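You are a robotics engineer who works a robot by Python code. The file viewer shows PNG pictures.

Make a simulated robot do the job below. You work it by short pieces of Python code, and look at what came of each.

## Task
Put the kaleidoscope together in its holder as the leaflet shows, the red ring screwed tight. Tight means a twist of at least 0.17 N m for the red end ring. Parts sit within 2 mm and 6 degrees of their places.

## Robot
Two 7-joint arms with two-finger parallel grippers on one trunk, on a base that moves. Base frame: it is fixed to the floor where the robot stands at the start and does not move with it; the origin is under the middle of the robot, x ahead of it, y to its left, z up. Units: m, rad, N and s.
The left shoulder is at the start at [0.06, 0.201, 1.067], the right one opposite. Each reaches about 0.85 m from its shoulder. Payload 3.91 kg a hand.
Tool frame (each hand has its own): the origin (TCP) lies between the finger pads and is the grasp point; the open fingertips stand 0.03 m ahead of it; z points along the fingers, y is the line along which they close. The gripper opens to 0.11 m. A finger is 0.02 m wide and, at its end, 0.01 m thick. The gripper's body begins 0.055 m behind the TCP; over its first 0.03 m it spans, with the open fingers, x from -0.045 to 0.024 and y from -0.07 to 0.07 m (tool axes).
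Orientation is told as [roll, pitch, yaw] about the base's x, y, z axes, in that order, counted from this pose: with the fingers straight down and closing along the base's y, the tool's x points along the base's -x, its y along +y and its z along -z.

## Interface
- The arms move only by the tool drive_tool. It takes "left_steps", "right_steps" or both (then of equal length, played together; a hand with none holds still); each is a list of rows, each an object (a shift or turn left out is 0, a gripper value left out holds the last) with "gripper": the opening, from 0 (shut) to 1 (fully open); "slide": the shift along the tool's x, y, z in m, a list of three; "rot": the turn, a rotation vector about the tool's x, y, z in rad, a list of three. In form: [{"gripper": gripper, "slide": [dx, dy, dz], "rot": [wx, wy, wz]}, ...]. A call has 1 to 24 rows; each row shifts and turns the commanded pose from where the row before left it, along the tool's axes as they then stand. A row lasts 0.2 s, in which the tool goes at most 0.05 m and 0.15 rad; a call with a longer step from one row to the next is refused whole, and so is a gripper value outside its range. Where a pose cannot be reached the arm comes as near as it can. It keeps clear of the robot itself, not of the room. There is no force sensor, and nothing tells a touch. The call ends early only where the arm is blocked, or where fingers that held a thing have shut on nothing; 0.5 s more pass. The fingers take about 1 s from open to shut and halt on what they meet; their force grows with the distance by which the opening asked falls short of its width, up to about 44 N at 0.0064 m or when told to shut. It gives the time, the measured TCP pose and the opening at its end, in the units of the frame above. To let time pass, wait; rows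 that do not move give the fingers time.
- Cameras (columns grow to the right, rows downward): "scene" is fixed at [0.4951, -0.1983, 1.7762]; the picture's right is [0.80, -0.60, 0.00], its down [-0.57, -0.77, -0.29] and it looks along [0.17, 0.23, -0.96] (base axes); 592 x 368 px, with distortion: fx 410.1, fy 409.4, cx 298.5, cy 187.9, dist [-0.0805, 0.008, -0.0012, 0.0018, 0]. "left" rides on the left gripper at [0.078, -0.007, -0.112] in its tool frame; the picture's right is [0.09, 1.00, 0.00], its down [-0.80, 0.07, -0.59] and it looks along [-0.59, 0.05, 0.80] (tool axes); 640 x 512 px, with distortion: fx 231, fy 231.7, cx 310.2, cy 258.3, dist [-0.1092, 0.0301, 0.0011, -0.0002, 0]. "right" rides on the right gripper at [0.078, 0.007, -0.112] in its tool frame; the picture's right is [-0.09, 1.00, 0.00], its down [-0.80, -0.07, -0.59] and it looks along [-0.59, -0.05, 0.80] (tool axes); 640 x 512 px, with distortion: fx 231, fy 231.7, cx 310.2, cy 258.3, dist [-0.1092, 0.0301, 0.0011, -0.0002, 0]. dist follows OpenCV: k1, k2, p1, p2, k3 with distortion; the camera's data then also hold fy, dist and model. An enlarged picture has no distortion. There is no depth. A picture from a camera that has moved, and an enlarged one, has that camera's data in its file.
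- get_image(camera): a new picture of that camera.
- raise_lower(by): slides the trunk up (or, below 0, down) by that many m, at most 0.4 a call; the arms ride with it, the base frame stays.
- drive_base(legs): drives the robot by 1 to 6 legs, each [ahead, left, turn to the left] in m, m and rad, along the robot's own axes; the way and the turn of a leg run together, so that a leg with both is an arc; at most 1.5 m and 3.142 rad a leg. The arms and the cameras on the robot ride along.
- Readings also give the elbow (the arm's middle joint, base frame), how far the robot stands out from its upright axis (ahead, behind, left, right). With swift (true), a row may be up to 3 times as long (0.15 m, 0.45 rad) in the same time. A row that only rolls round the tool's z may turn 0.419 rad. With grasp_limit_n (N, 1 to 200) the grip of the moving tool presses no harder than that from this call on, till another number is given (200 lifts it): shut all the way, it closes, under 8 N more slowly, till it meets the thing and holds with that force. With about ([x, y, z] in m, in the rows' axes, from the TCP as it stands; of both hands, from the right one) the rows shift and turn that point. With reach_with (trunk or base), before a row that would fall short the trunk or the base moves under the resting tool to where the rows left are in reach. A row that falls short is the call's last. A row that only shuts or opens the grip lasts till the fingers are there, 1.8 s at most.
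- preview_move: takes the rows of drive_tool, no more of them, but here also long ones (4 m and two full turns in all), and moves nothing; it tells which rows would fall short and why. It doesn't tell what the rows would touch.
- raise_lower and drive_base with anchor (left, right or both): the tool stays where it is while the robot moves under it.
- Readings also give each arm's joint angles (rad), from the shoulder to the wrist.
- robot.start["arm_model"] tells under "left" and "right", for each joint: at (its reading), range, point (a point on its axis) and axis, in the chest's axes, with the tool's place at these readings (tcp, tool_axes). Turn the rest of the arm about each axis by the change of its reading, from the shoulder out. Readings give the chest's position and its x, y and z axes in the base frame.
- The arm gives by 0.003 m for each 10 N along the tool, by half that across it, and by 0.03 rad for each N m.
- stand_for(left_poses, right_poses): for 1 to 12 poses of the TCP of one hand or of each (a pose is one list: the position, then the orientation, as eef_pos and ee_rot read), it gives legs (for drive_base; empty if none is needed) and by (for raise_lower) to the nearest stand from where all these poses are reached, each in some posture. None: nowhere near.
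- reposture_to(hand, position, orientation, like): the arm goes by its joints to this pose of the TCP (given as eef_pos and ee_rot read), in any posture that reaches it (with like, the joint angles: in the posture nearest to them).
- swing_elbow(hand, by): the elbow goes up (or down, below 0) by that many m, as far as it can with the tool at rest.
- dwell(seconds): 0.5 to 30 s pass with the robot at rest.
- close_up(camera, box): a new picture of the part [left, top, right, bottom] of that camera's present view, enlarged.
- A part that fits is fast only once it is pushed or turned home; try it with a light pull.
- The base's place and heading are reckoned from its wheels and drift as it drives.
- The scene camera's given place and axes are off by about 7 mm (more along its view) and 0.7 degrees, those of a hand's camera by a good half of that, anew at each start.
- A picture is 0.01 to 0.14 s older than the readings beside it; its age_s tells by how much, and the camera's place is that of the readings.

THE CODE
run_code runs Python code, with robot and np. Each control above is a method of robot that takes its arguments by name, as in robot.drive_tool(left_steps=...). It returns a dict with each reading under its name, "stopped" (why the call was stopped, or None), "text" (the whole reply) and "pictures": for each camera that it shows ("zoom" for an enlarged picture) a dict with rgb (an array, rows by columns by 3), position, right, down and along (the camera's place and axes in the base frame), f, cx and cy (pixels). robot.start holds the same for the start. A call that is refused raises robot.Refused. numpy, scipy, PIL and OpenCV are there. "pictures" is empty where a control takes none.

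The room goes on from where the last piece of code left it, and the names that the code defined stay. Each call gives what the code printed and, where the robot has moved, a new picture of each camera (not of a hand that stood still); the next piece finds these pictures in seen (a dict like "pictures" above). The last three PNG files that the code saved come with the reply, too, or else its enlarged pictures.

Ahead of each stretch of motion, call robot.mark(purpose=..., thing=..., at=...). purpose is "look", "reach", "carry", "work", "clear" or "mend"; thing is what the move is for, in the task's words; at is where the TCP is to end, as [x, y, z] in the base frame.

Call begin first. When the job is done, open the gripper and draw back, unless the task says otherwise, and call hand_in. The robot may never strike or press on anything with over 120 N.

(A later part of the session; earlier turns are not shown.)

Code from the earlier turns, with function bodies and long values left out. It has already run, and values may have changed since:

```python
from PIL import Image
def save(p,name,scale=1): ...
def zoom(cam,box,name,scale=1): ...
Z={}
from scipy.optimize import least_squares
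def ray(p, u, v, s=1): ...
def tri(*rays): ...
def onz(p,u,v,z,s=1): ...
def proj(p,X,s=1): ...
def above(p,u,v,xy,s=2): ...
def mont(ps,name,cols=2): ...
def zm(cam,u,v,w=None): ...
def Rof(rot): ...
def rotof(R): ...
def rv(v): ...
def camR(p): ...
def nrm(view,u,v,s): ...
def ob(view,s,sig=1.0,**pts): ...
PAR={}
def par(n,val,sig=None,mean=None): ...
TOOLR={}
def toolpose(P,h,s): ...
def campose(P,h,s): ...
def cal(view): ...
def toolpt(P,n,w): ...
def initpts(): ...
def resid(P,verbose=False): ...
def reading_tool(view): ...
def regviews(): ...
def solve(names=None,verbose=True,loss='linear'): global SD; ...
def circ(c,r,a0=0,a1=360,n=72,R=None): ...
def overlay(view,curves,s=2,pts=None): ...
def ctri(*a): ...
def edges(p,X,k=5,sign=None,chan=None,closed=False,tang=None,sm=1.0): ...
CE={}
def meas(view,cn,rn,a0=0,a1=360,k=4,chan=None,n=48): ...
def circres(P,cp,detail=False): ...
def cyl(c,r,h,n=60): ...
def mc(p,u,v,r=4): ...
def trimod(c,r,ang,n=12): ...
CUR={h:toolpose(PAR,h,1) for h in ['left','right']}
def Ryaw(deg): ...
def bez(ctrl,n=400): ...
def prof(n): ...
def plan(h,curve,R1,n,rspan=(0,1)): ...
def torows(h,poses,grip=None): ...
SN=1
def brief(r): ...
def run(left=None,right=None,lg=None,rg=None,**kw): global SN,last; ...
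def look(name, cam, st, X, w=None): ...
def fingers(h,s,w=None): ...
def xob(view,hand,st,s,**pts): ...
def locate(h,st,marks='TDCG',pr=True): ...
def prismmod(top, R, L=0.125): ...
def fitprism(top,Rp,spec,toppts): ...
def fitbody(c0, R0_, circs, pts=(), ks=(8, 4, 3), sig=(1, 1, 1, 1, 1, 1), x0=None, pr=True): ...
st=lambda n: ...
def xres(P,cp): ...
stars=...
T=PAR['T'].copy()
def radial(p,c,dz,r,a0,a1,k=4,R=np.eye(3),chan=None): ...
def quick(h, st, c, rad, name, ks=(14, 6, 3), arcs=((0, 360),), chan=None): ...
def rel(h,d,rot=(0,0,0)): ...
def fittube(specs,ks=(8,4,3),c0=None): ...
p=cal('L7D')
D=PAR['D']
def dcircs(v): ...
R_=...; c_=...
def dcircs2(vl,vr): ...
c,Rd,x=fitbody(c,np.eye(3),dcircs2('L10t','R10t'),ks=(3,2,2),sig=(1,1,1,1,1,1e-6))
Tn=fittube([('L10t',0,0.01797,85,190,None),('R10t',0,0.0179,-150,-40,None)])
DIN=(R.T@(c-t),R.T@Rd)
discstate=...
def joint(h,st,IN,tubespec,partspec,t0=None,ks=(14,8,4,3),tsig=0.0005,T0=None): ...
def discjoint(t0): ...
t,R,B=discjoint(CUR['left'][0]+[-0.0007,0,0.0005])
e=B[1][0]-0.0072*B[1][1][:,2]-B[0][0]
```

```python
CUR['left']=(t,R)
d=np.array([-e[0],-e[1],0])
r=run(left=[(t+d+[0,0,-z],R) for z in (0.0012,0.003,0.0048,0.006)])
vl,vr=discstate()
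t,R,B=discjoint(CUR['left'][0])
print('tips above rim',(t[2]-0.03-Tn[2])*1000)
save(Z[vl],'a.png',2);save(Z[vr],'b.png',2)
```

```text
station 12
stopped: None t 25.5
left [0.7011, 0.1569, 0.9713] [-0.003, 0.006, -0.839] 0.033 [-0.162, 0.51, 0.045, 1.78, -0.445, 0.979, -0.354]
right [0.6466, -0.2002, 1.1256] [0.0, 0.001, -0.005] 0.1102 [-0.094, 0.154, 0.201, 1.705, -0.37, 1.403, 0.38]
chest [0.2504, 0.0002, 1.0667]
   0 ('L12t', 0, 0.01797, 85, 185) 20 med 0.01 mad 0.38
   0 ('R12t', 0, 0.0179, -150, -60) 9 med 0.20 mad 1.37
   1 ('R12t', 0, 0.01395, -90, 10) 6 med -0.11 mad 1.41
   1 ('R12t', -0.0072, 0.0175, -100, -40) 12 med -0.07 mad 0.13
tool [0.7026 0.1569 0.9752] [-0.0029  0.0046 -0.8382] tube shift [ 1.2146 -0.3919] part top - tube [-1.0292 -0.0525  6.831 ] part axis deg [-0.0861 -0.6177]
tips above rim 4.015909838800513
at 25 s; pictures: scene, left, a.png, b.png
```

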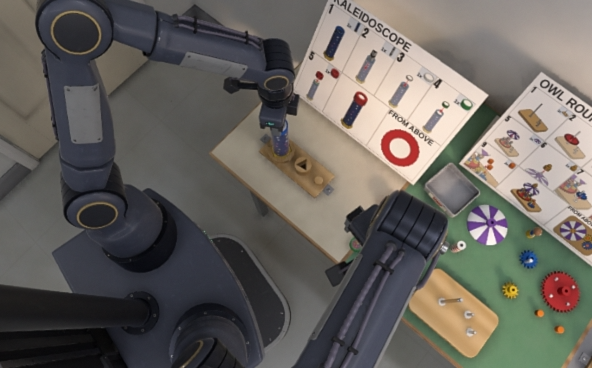

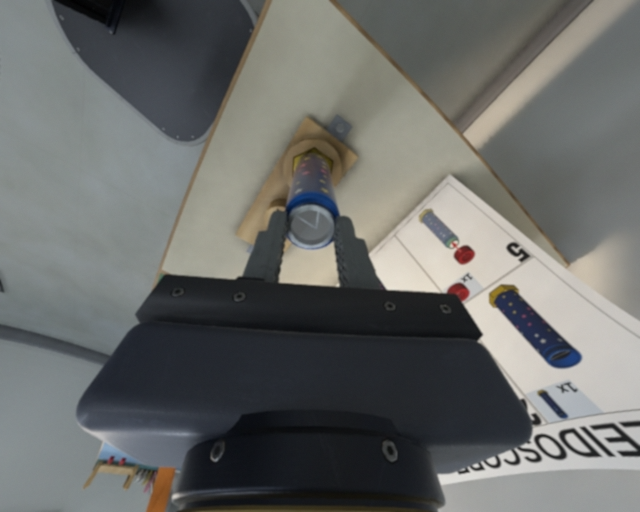

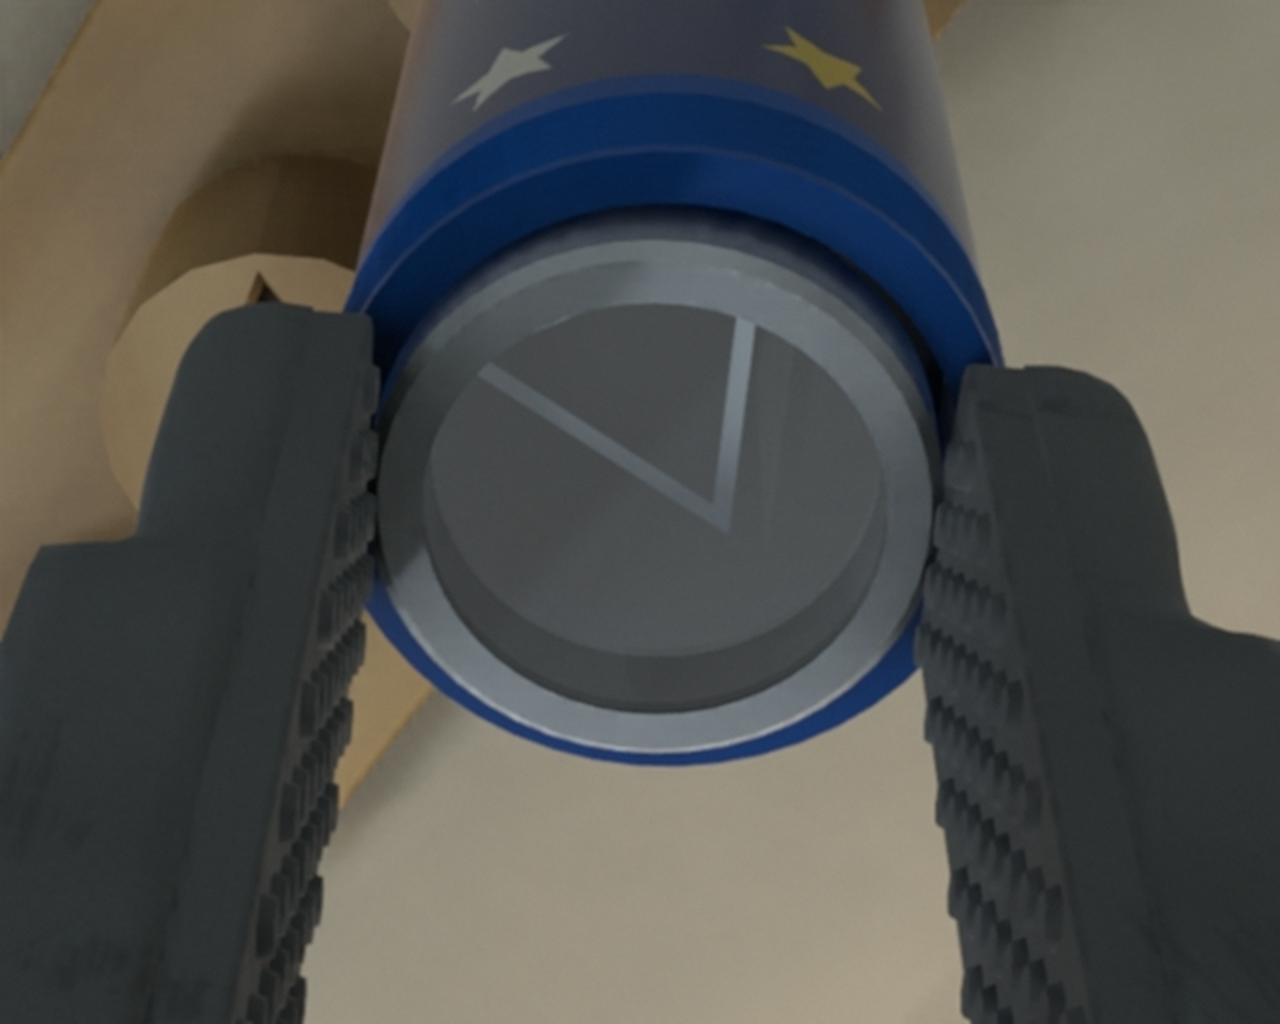

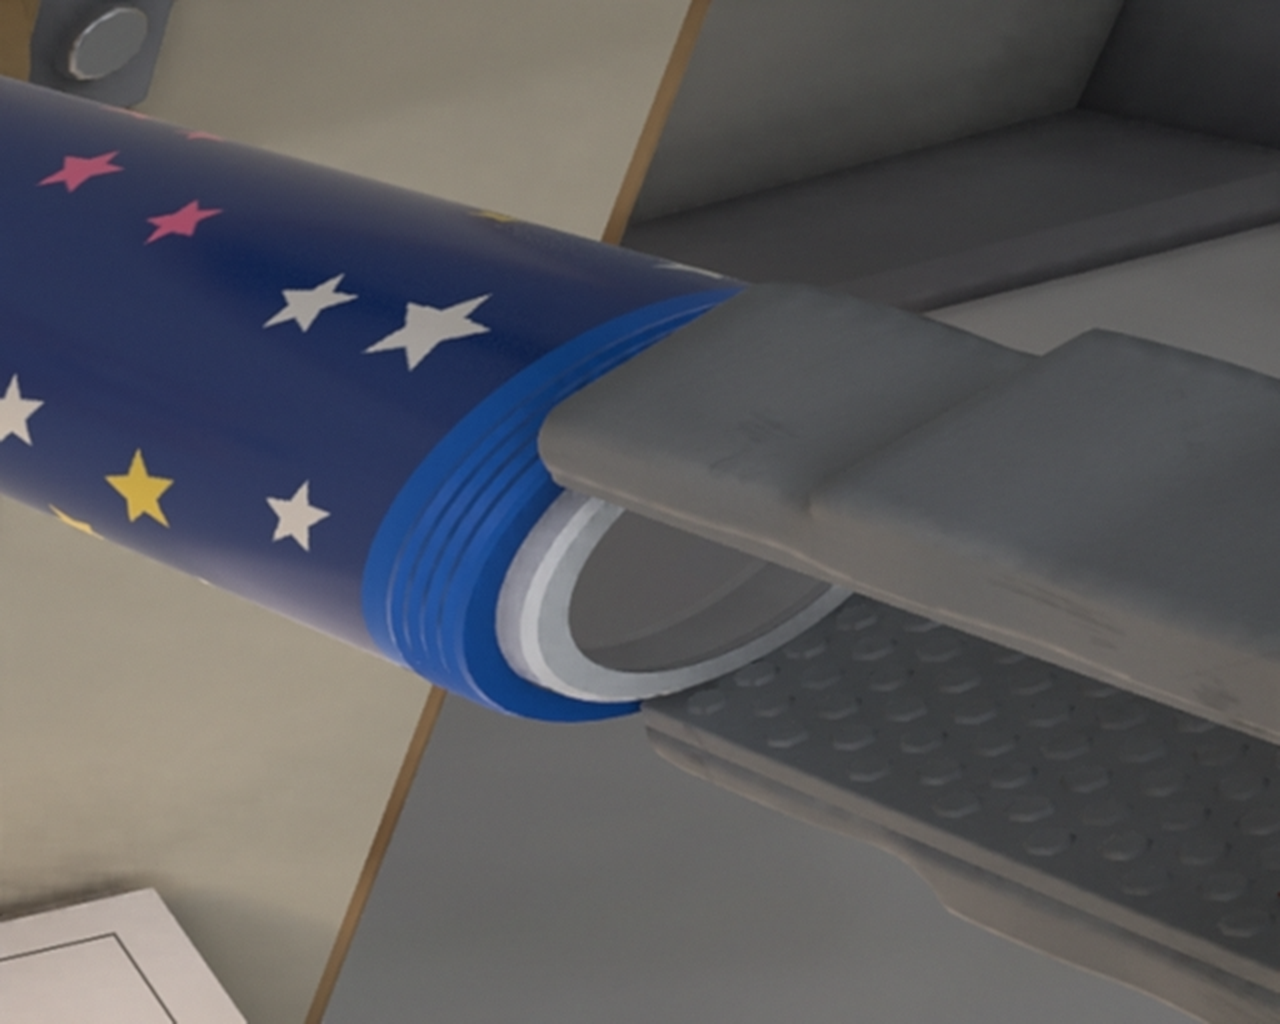

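```python
t,R,B=joint('left',SN,DIN,[(vl,0,0.021,-80,-20,[-1,0,1]),(vr,-0.0005,0.0213,-50,-15,[-1,0,1])],[(vr,0,0.01395,-90,10,None)],CUR['left'][0]-[0.0003,0.0003,0.0008],ks=(6,4,3),tsig=0.0002)
gap=t[2]-0.03-Tn[2];print('tips above rim',gap*1000)
if gap<0.0025:
    CUR['left']=(t,R)
    robot.mark(purpose='clear',thing='clear disc',at=[float(x) for x in t])
    r=run(left=[CUR['left']],lg=0.36)
    vl,vr=discstate()
    save(Z[vl],'a.png',2);save(Z[vr],'b.png',2)
```

```text
0 ('L12t', 0, 0.021, -80, -20) 12 med -0.01 mad 0.07
   0 ('R12t', -0.0005, 0.0213, -50, -15) 7 med -0.11 mad 1.10
   1 ('R12t', 0, 0.01395, -90, 10) 20 med 0.02 mad 0.03
tool [0.7023 0.1562 0.9722] [-0.0027  0.005  -0.8382] tube shift [ 0.0239 -0.1947] part top - tube [-0.097  -0.891   3.7689] part axis deg [-0.0804 -0.6451]
tips above rim 0.9541757401489992
station 13
stopped: None t 26.0
left [0.7006, 0.1566, 0.9716] [-0.002, 0.008, -0.839] 0.0397 [-0.164, 0.51, 0.045, 1.782, -0.443, 0.981, -0.354]
right [0.6467, -0.2002, 1.1255] [0.0, 0.001, -0.005] 0.1102 [-0.094, 0.154, 0.201, 1.705, -0.37, 1.403, 0.38]
chest [0.2504, 0.0002, 1.0666]
at 26 s; pictures: scene, left, a.png, b.png
```

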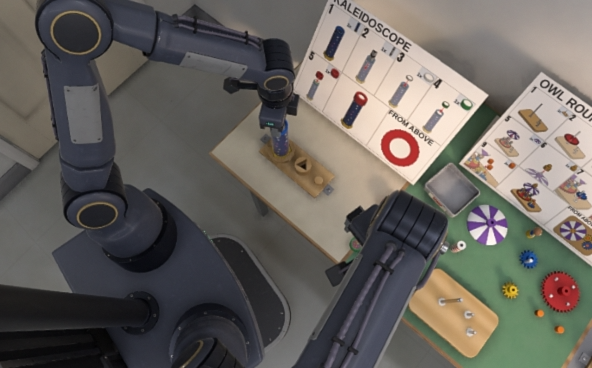

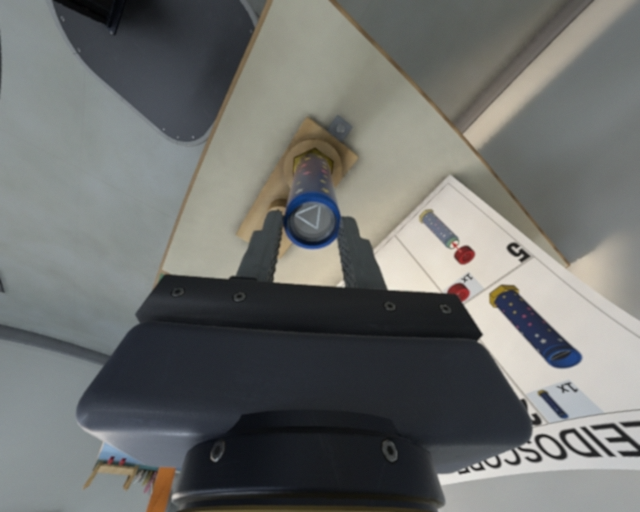

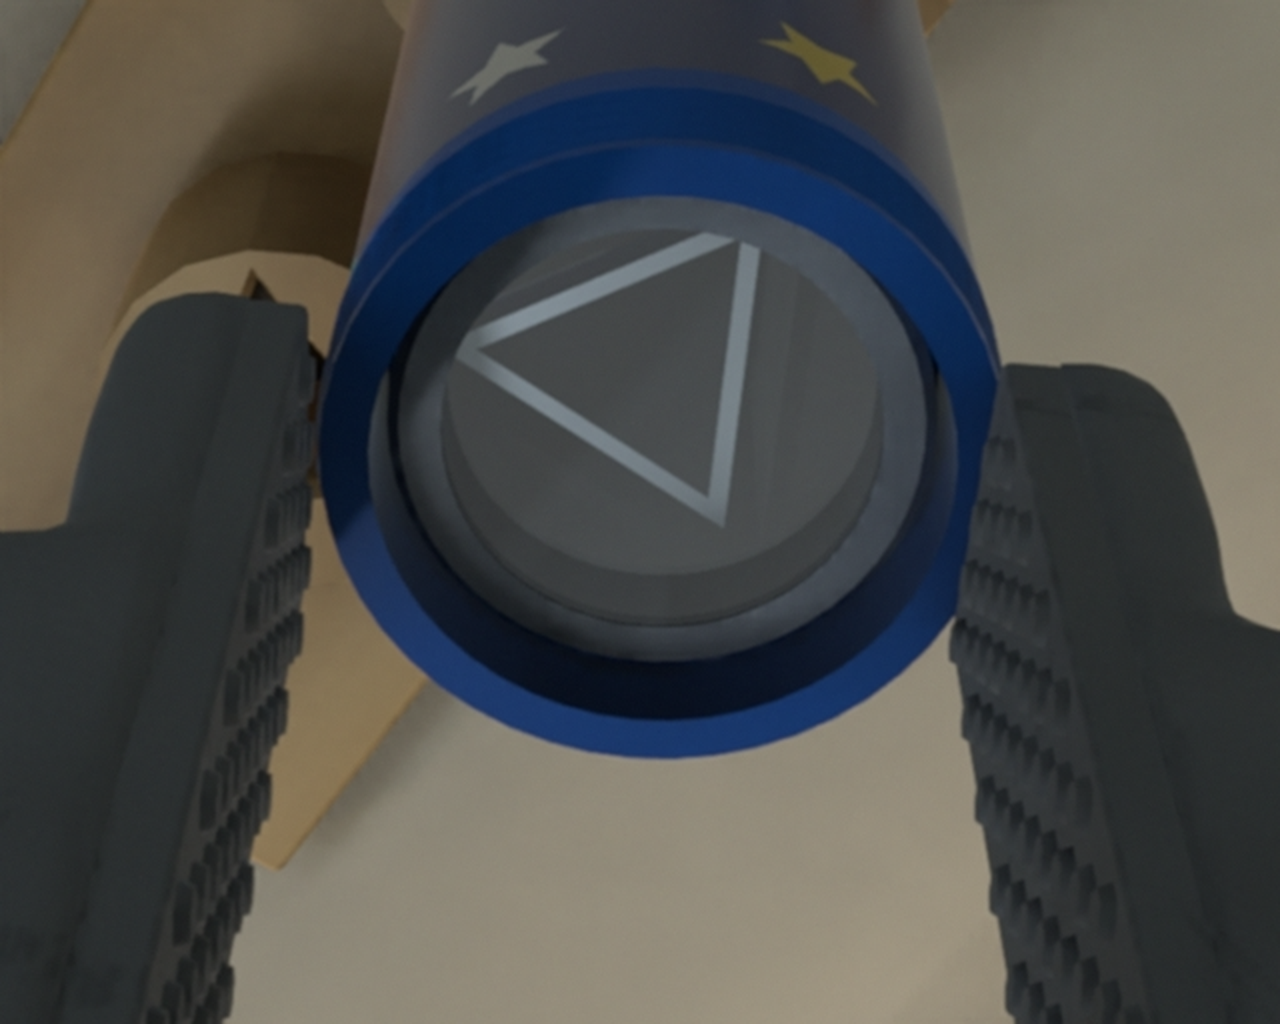

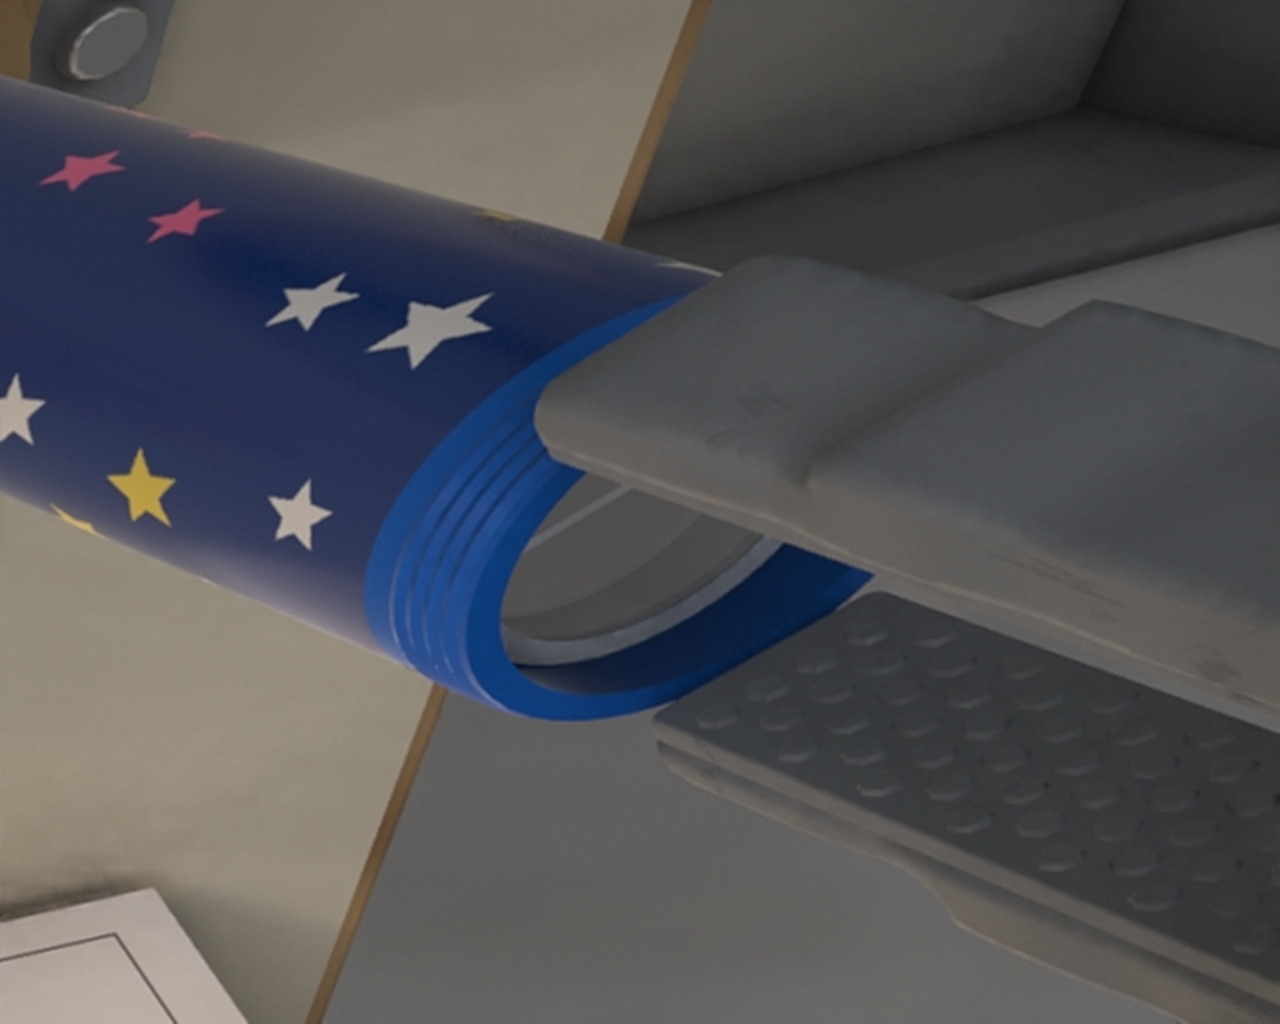

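```python
par('Tn',Tn,0.0003);par('Tq',0.01797,1e-5)
PAR['n_left_13'][:3]=t-TOOLR[('left',13)][0]
for k in (8,4,3):
    meas('L13t','Tn','Tq',k=k,chan=[-1,0,1],n=72);solve(['n_left_13'],False)
t13,R13=toolpose(PAR,'left',13);print(t13,rotof(R13))
c,Rd,x=fitbody(Tn-[0,0,0.006],np.eye(3),[('L13t',0,0.014,-130,40,None),('L13t',0,0.014,100,160,None),('L13t',0,0.0166,-100,0,None),('R13t',0,0.01395,-20,30,None)],ks=(5,3,2),sig=(1,1,1,1,1,1e-6))
print((c-Tn)*1000,np.degrees(x[3:]))
for k,vv in list(CE.items()):
    if k[0]=='L9D' or k[0]=='L7D': del CE[k]
C=PAR['C'].copy();G=PAR['G'].copy();CUR['right']=toolpose(PAR,'right',1)
def prev(h,poses):
    r=robot.preview_move(**{h+'_steps':torows(h,poses)});return r['text']
for y in (0,30,50):
    print(y,prev('right',[(C+[0,0,0.03],Ryaw(y)),(C+[0,0,0.2],Ryaw(y)),(G+[0,0,0.02],Ryaw(y))]))
```

```text
[0.7019 0.156  0.9725] [-0.0026  0.0059 -0.8383]
   ('L13t', 0, 0.014, -130, 40) 25 med -0.02 mad 0.15
   ('L13t', 0, 0.014, 100, 160) 9 med -0.05 mad 0.10
   ('L13t', 0, 0.0166, -100, 0) 16 med 0.03 mad 0.11
   ('R13t', 0, 0.01395, -20, 30) 8 med -0.17 mad 0.07
[ 0.3678 -0.4153 -5.878 ] [ 0.0895  0.0748 -0.    ]
0 every row is in reach
30 every row is in reach
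50 every row is in reach
at 26 s; pictures: scene
```

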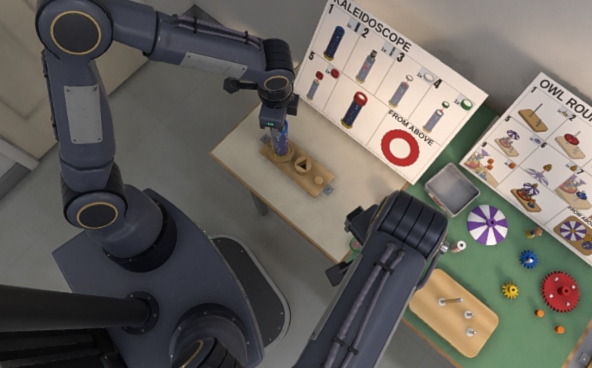

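```python
CUR['left']=(t13,R13)
LP=np.array([0.655,0.42,1.05])
a=t13+[0,0,0.012]
pl=plan('left',np.vstack([bez([t13,a]),bez([a,a+[0,0,0.06],LP])[1:]]),Ryaw(0),12,(0.1,1))
t0=CUR['right'][0];H=C+[0,0,0.036]
pr_=plan('right',bez([t0,[H[0],H[1],0.97],H]),Ryaw(0),12)
print(robot.preview_move(left_steps=torows('left',pl),right_steps=torows('right',pr_))['text'])
robot.mark(purpose='reach',thing='green bead cell',at=[float(x) for x in C+[0,0,0.023]])
r=run(left=pl,right=pr_,rg=0.45)
LS=SN
tr,Rr=locate('right',SN,'CD')
look('L14t','left',LS,T-[0,0,0.06],150);look('L14d','left',LS,PAR['Pk1']);look('L14m','left',LS,PAR['Pm3'])
look('R14m','right',SN,PAR['Pm1'])
mod=[stars,[PAR['Pm3']],circ(Tn,0.018,n=36),circ(C,0.0139,n=24)]+fingers('right',SN)
Image.fromarray(overlay('L14t',mod)).save('a.png');Image.fromarray(overlay('R14C',mod)).save('b.png');mont([overlay(v,mod,1) for v in ['L14d','L14m','R14m','R14D']],'c.png')
```

```text
every row is in reach
station 14
stopped: None t 29.6
left [0.6531, 0.4204, 1.0489] [-0.003, 0.001, 0.002] 0.0397 [0.197, 0.208, -0.234, 1.62, -0.29, 1.185, -0.325]
right [0.7029, -0.1528, 0.8336] [0.0, 0.006, -0.005] 0.0493 [-0.087, 0.819, 0.01, 1.824, -0.627, 0.634, 0.632]
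chest [0.2501, 0.0013, 1.0683]
  C 48 med|e| 0.09;  D 11 med|e| 0.82;
 right 14 true [ 0.7037 -0.1527  0.8331] [-0.0011  0.0057  0.0029] aim [ 0.7049 -0.1531  0.8314] [0. 0. 0.] err mm [-1.2607  0.3158  1.6508]
at 30 s; pictures: scene, right, left, a.png, b.png, c.png
```

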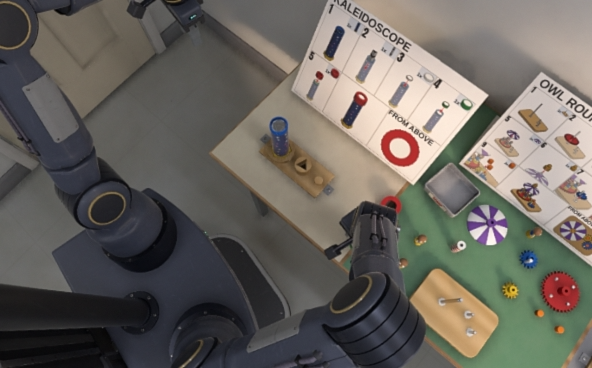

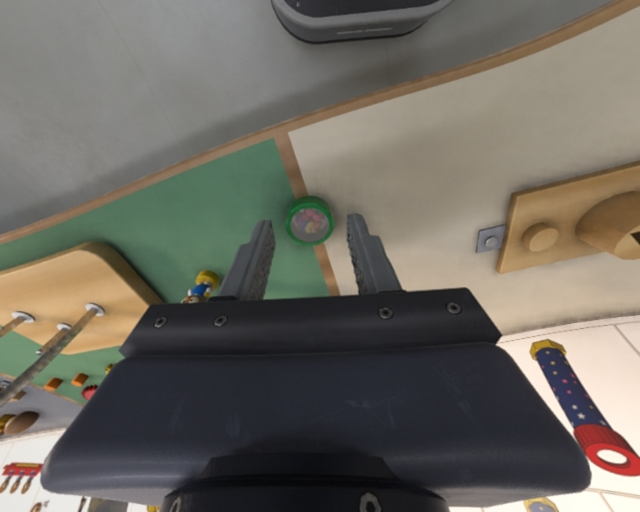

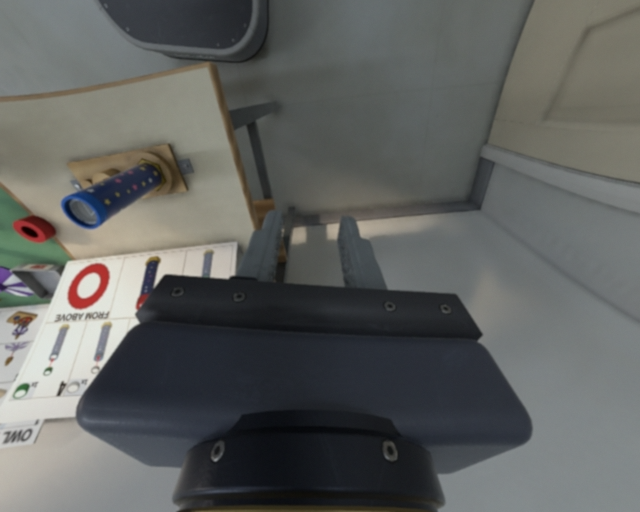

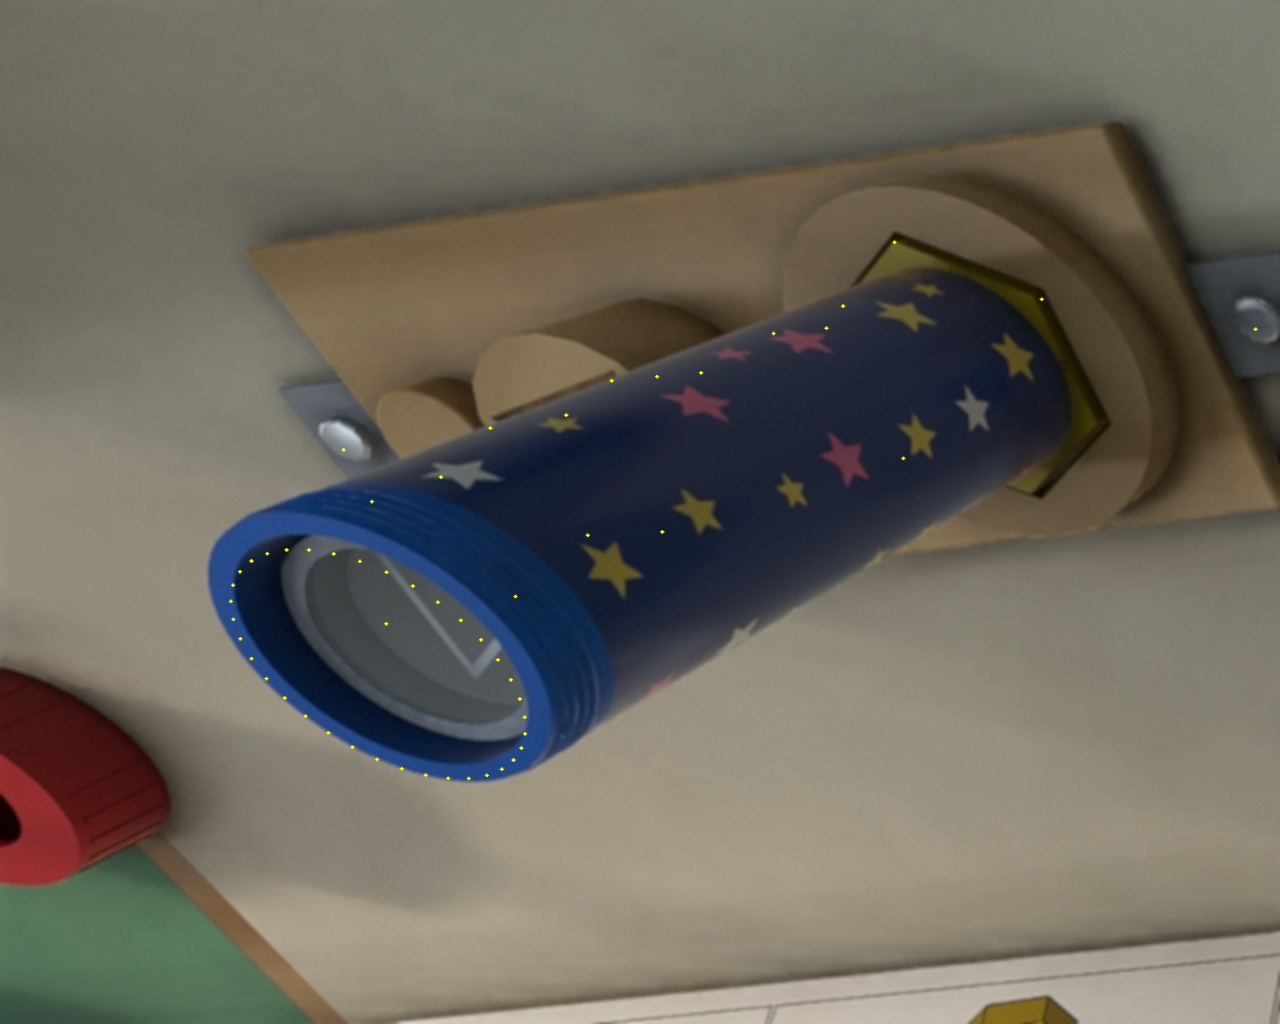

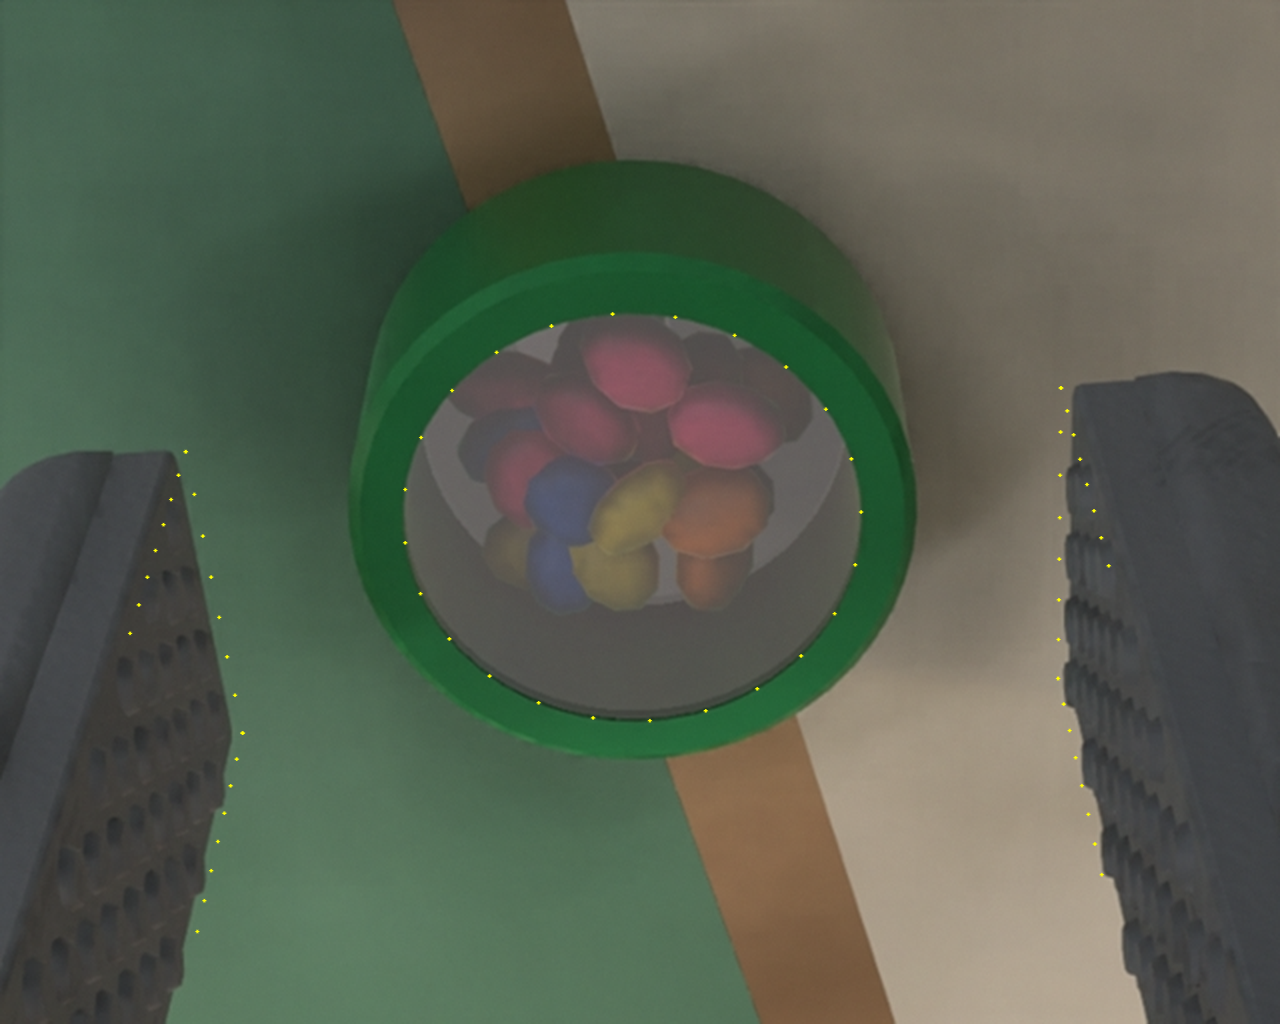

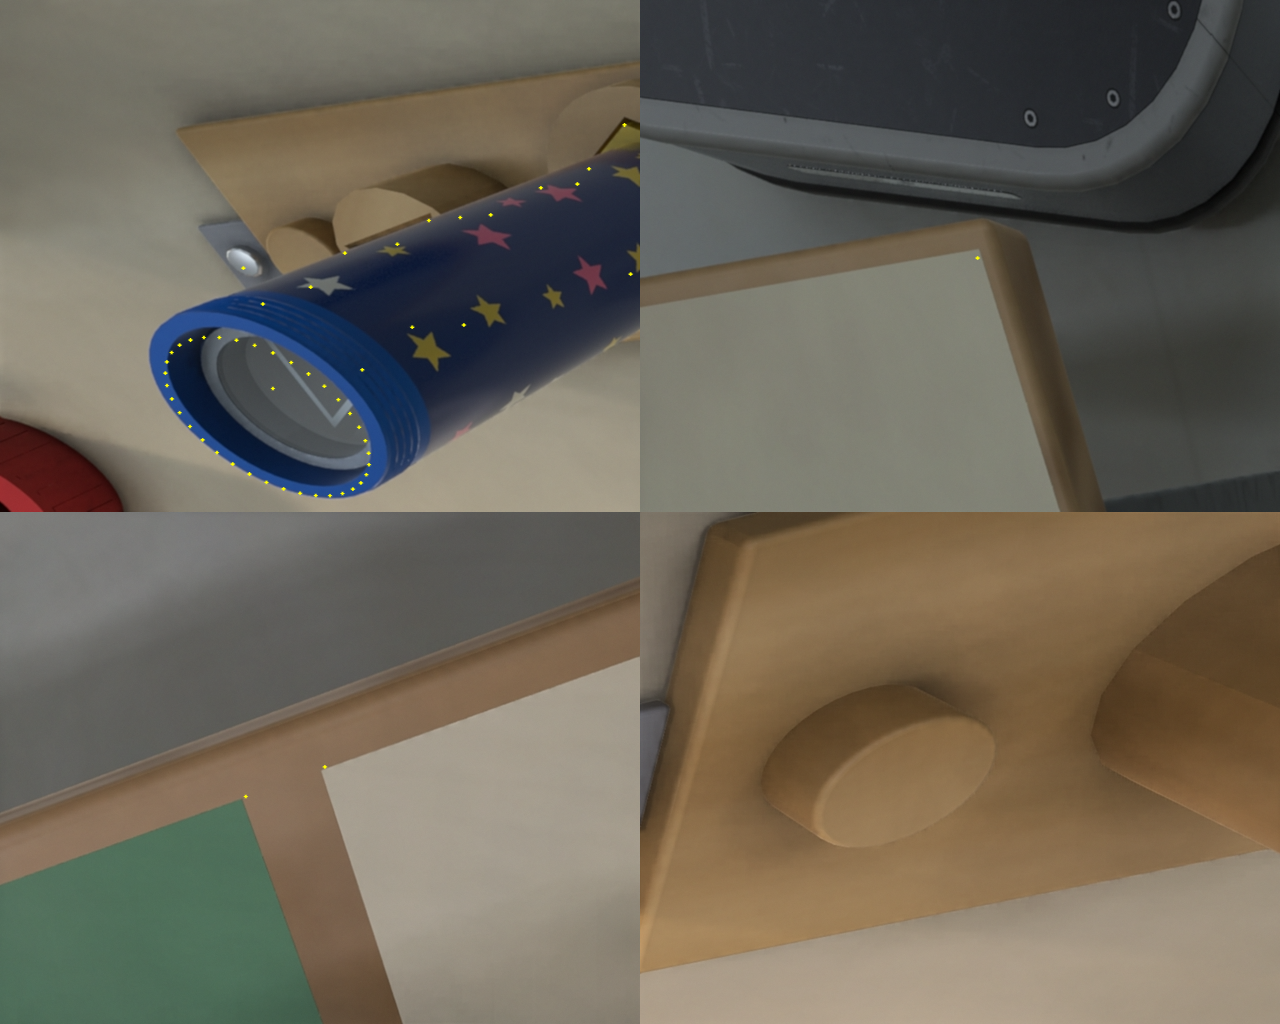

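```python
del CE[('R14D','D','Di')];del CE[('R14C','C','Ci')]
par('Cq',0.01398,3e-5);meas('R14C','C','Cq',k=4,chan=[-.7,1,-.3])
ob('R14m',1,m1=(321,258),m2=(243.5,287));ob('R14C',2,2.0,Tfa=(1075,385),Tfa_=(174,452),Tfb_=(232,735))
ob('L14t',2,h2=(894,232),h1=(1042,289),sB=(1255,320),sA=(343,440));ob('L14m',1,m3=(339,249))
solve(['n_left_14','n_right_14'],False)
look('S14','scene',0,T,70)
for k in (5,3):
    meas('L14d','Tn','Ti',k=k,chan=[-1,0,1]);meas('S14','Tn','Ti',k=k,chan=[-1,0,1]);solve(['n_left_14','n_right_14','Tn'],False)
solve(['n_left_14','n_right_14','Tn'],True)
tr,Rr=toolpose(PAR,'right',14);print(tr,rotof(Rr),'cell in tool',Rr.T@(C-tr)*1000,'Tn',(PAR['Tn']-Tn)*1000,PAR['n_left_14'])
p=cal('R14C');print('sides',radial(p,C,-0.001,0.0175,75,95,chan=[-.7,1,-.3]),'bottom',radial(p,C,-0.0152,0.0175,160,200))
CUR['right']=(tr,Rr)
ps=plan('right',bez([tr,C+[0,0,0.023]]),Ryaw(0),3);ps+=[ps[-1]]*2
r=run(right=ps,rg=[0.42,0.4,0.4,0.4,0],grasp_limit_n=12)
cin=quick('right',SN,C,0.01398,'R15C',chan=[-.7,1,-.3]);print(cin*1000)
```

```text
Sc m3 [ 0.7899 -3.0532]
R14m m2 [-0.3154  1.6898]
chi2 427.4834205413064 2324
[ 0.7032 -0.1527  0.8338] [-0.0004  0.0037 -0.0047] cell in tool [-1.8485 -0.3181 38.352 ] Tn [-0.2016  0.1599  0.415 ] [ 0.0015 -0.0006  0.0016  0.0011 -0.0005  0.0004]
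sides (np.float64(17.4), np.float64(0.01)) bottom (np.float64(17.35), np.float64(0.01))
station 15
stopped: None t 31.9
left [0.6532, 0.4204, 1.049] [-0.003, 0.001, 0.002] 0.0397 [0.197, 0.208, -0.234, 1.62, -0.29, 1.185, -0.325]
right [0.705, -0.1543, 0.8171] [0.001, -0.002, 0.003] 0.0337 [-0.086, 0.859, -0.007, 1.817, -0.646, 0.592, 0.635]
chest [0.2502, 0.0013, 1.0683]
   ('R15C', 0, 0.01398, 0, 360) 60 med -0.01 mad 0.08
[ 0.5877 -0.0214 22.3495]
at 32 s; pictures: scene, right, 194_zoom.png, 197_zoom.png
```

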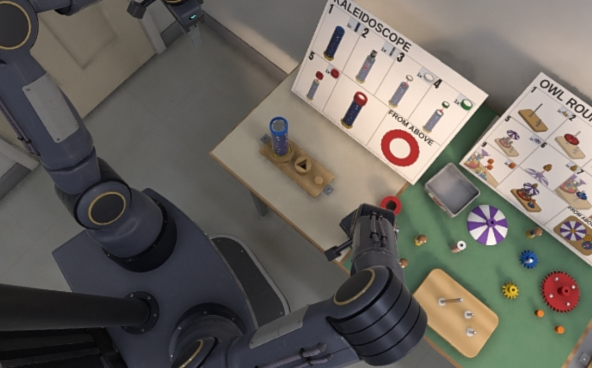

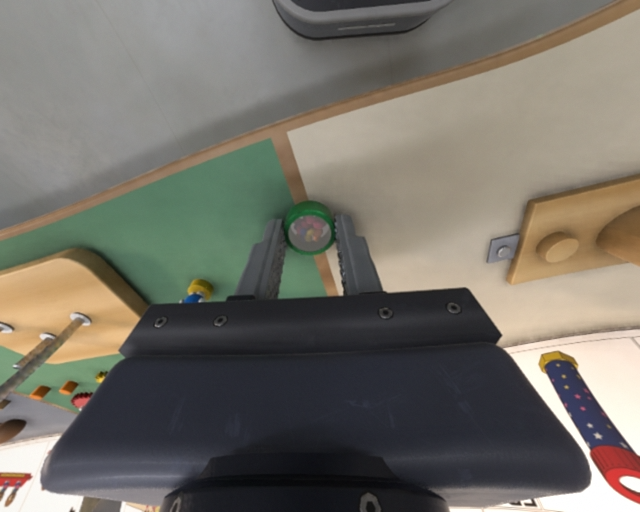

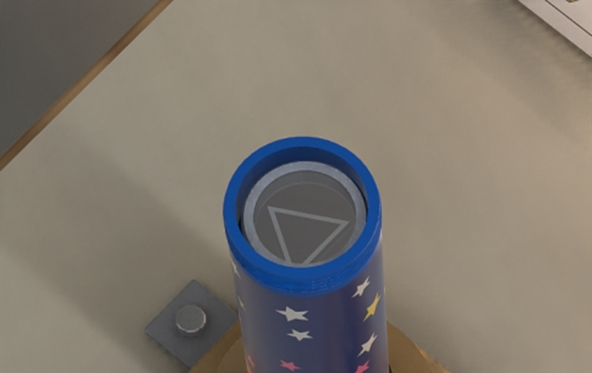

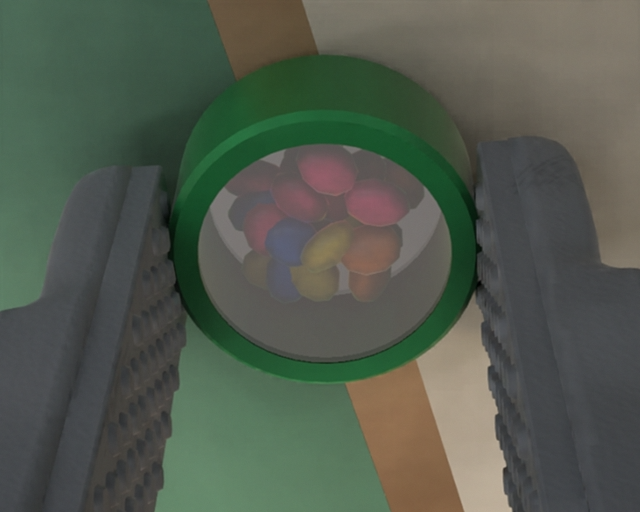

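```python
Tn=(PAR['Tn']+Tn)/2
t0=CUR['right'][0].copy();H=Tn+[0.0003,0,0.043]
ps=plan('right',bez([t0,t0+[0,0,0.20],[H[0],H[1],1.09],H]),Ryaw(0),15)
for p,_ in ps[7:]: print(p-Tn)
print(prev('right',ps))
robot.mark(purpose='carry',thing='green bead cell',at=[float(x) for x in Tn+[0,0,0.0325]])
r=run(right=ps)
def rstate():
    s=SN;vr,vl='R%dt'%s,'L%dt'%s
    look(vr,'right',s,Tn);look(vl,'left',LS,Tn,100)
    return vr,vl
vr,vl=rstate()
t,R=toolpose(PAR,'right',SN)
mod=[circ(Tn,0.018,n=36),circ(t+R@cin,0.014,n=24),np.array([PAR['P'+k] for k in ['sA','w5','y7','k2']])]
Image.fromarray(overlay(vr,mod)).save('a.png');Image.fromarray(overlay(vl,mod)).save('b.png')
```

```text
[ 0.0014 -0.1716  0.0676]
[ 0.0012 -0.1342  0.0816]
[ 0.0009 -0.0952  0.09  ]
[ 0.0007 -0.0553  0.0907]
[ 0.0004 -0.021   0.0801]
[ 0.0003 -0.0039  0.0616]
[ 0.0003 -0.0002  0.0473]
[0.0003 0.     0.043 ]
every row is in reach
station 16
stopped: None t 35.4
left [0.6532, 0.4208, 1.0488] [-0.003, 0.001, 0.002] 0.0397 [0.197, 0.208, -0.232, 1.62, -0.291, 1.187, -0.323]
right [0.7023, 0.1548, 0.9835] [0.001, -0.002, 0.003] 0.0337 [-0.665, 1.04, 0.202, 1.161, -0.445, 1.244, 0.99]
chest [0.2491, 0.0001, 1.0656]
at 35 s; pictures: scene, right, a.png, b.png
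```

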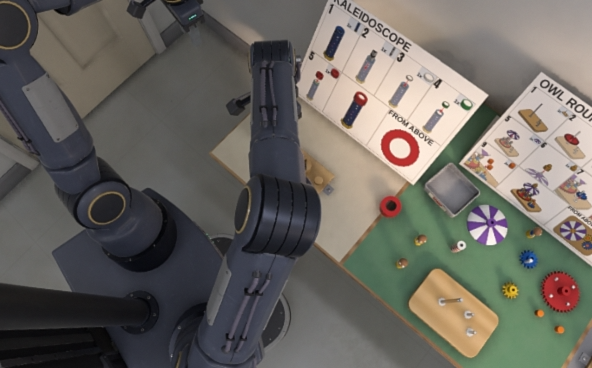

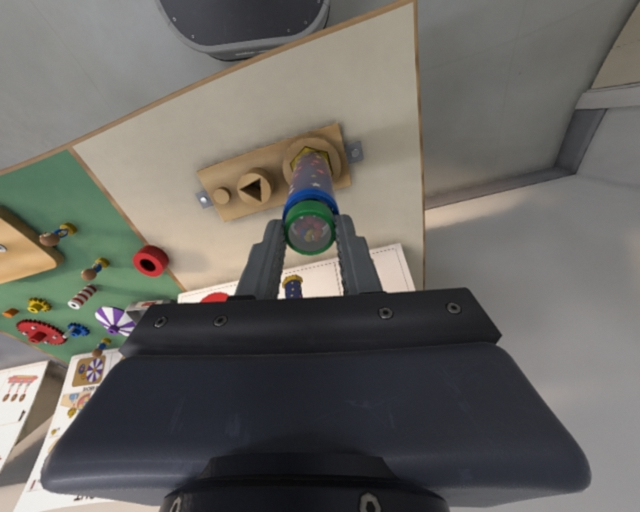

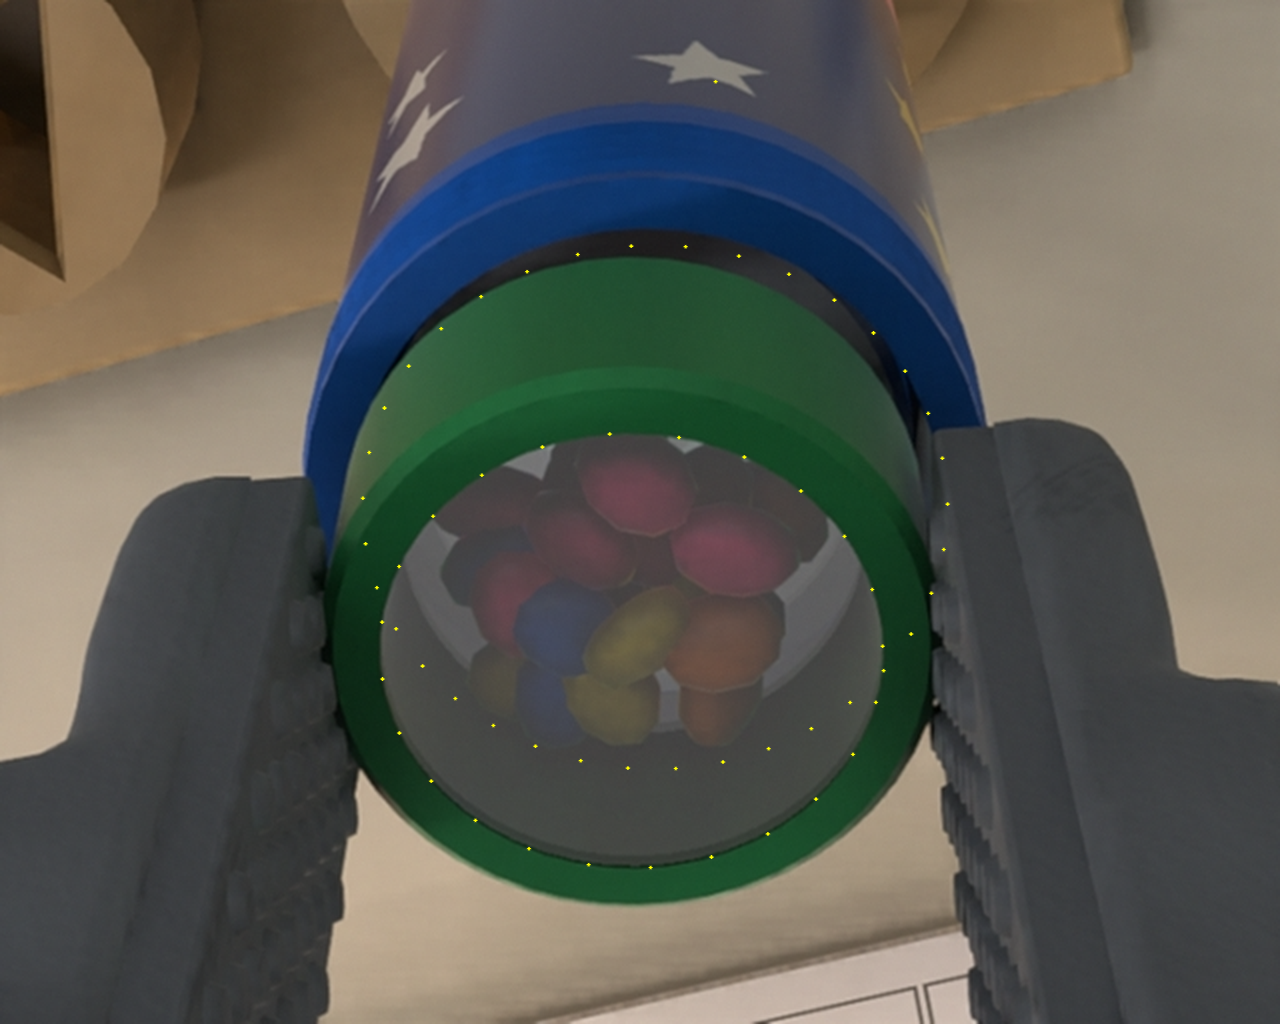

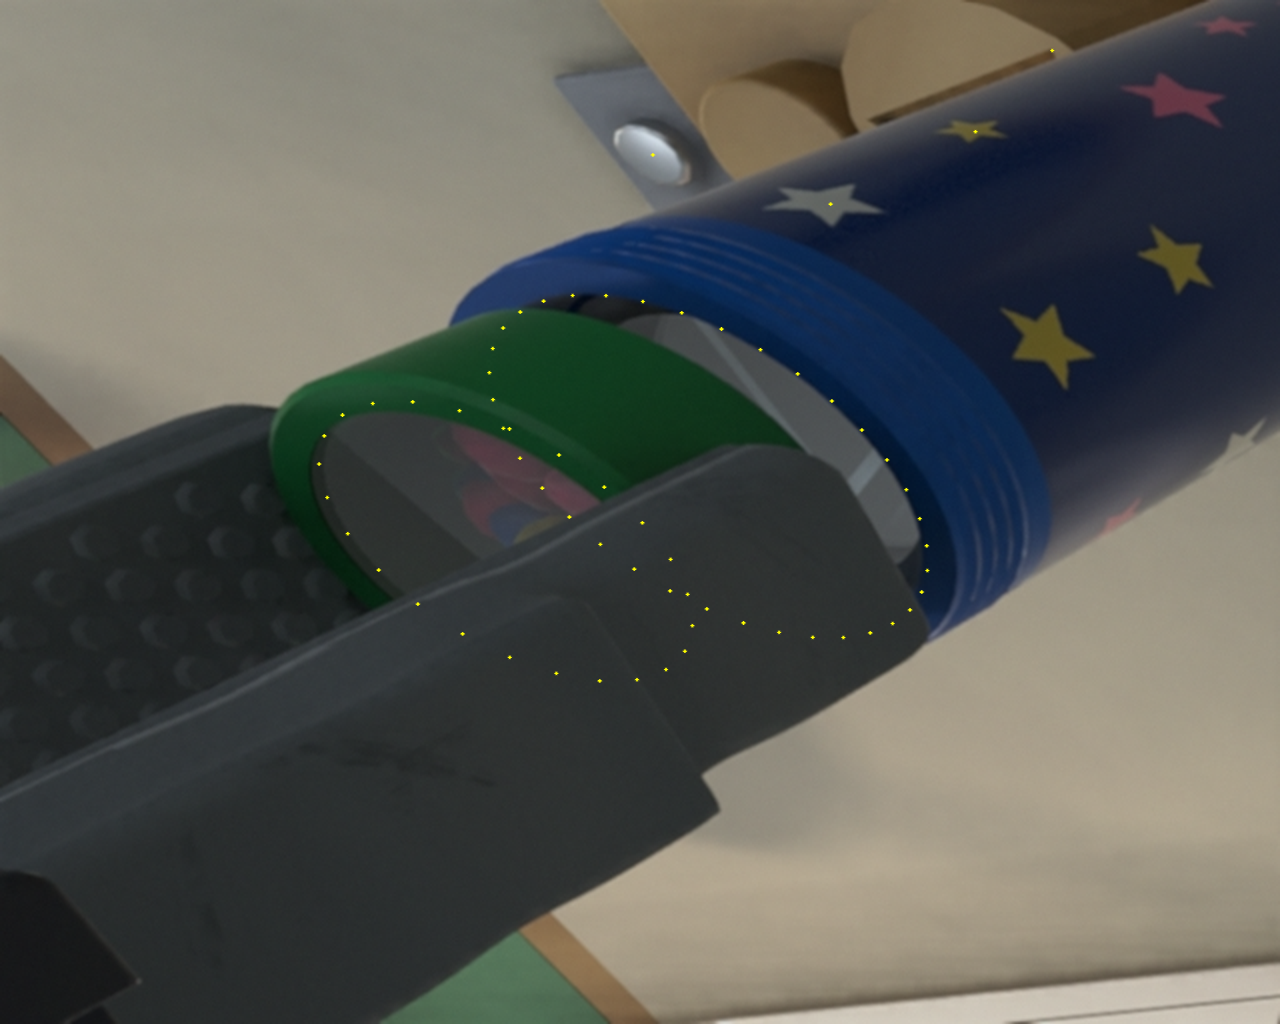

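```python
t15,R15=toolpose(PAR,'right',15)
CIN=(cin,R15.T)
GR=[-.7,1,-.3]
t,R,B=joint('right',SN,CIN,[(vr,0,0.01797,135,230,[-.5,-.5,1]),(vl,0,0.0179,100,220,[-.5,-.5,1])],[(vl,0,0.01393,175,280,GR),(vl,-0.0152,0.0174,150,205,GR),(vl,-0.001,0.0174,220,255,GR)],toolpose(PAR,'right',SN)[0]+[0.001,0.0008,0],ks=(7,4,3),tsig=0.0002)
e=B[1][0]-0.016*B[1][1][:,2]-B[0][0];print('bottom',e*1000)
mod=[circ(Tn,0.018,n=36),circ(B[1][0],0.014,n=24),circ(B[1][0]-[0,0,0.0152],0.0174,n=36)]+fingers('right',SN,0.0353)
mont([overlay(vr,mod,1),overlay(vl,mod,1)],'a.png')
```

```text
0 ('R16t', 0, 0.01797, 135, 230) 19 med -0.01 mad 0.11
   0 ('L16t', 0, 0.0179, 100, 220) 22 med 0.00 mad 0.17
   1 ('L16t', 0, 0.01393, 175, 280) 21 med -0.22 mad 0.10
   1 ('L16t', -0.0152, 0.0174, 150, 205) 11 med -0.05 mad 0.17
   1 ('L16t', -0.001, 0.0174, 220, 255) 8 med 0.84 mad 0.35
tool [0.702  0.1559 0.9841] [-0.0005 -0.0018  0.0034] tube shift [-0.201  -0.2178] part top - tube [-0.9717 -0.6849 20.3203] part axis deg [-0.0172  0.0557]
bottom [-0.9669 -0.7004  4.3203]
at 35 s; pictures: a.png
```

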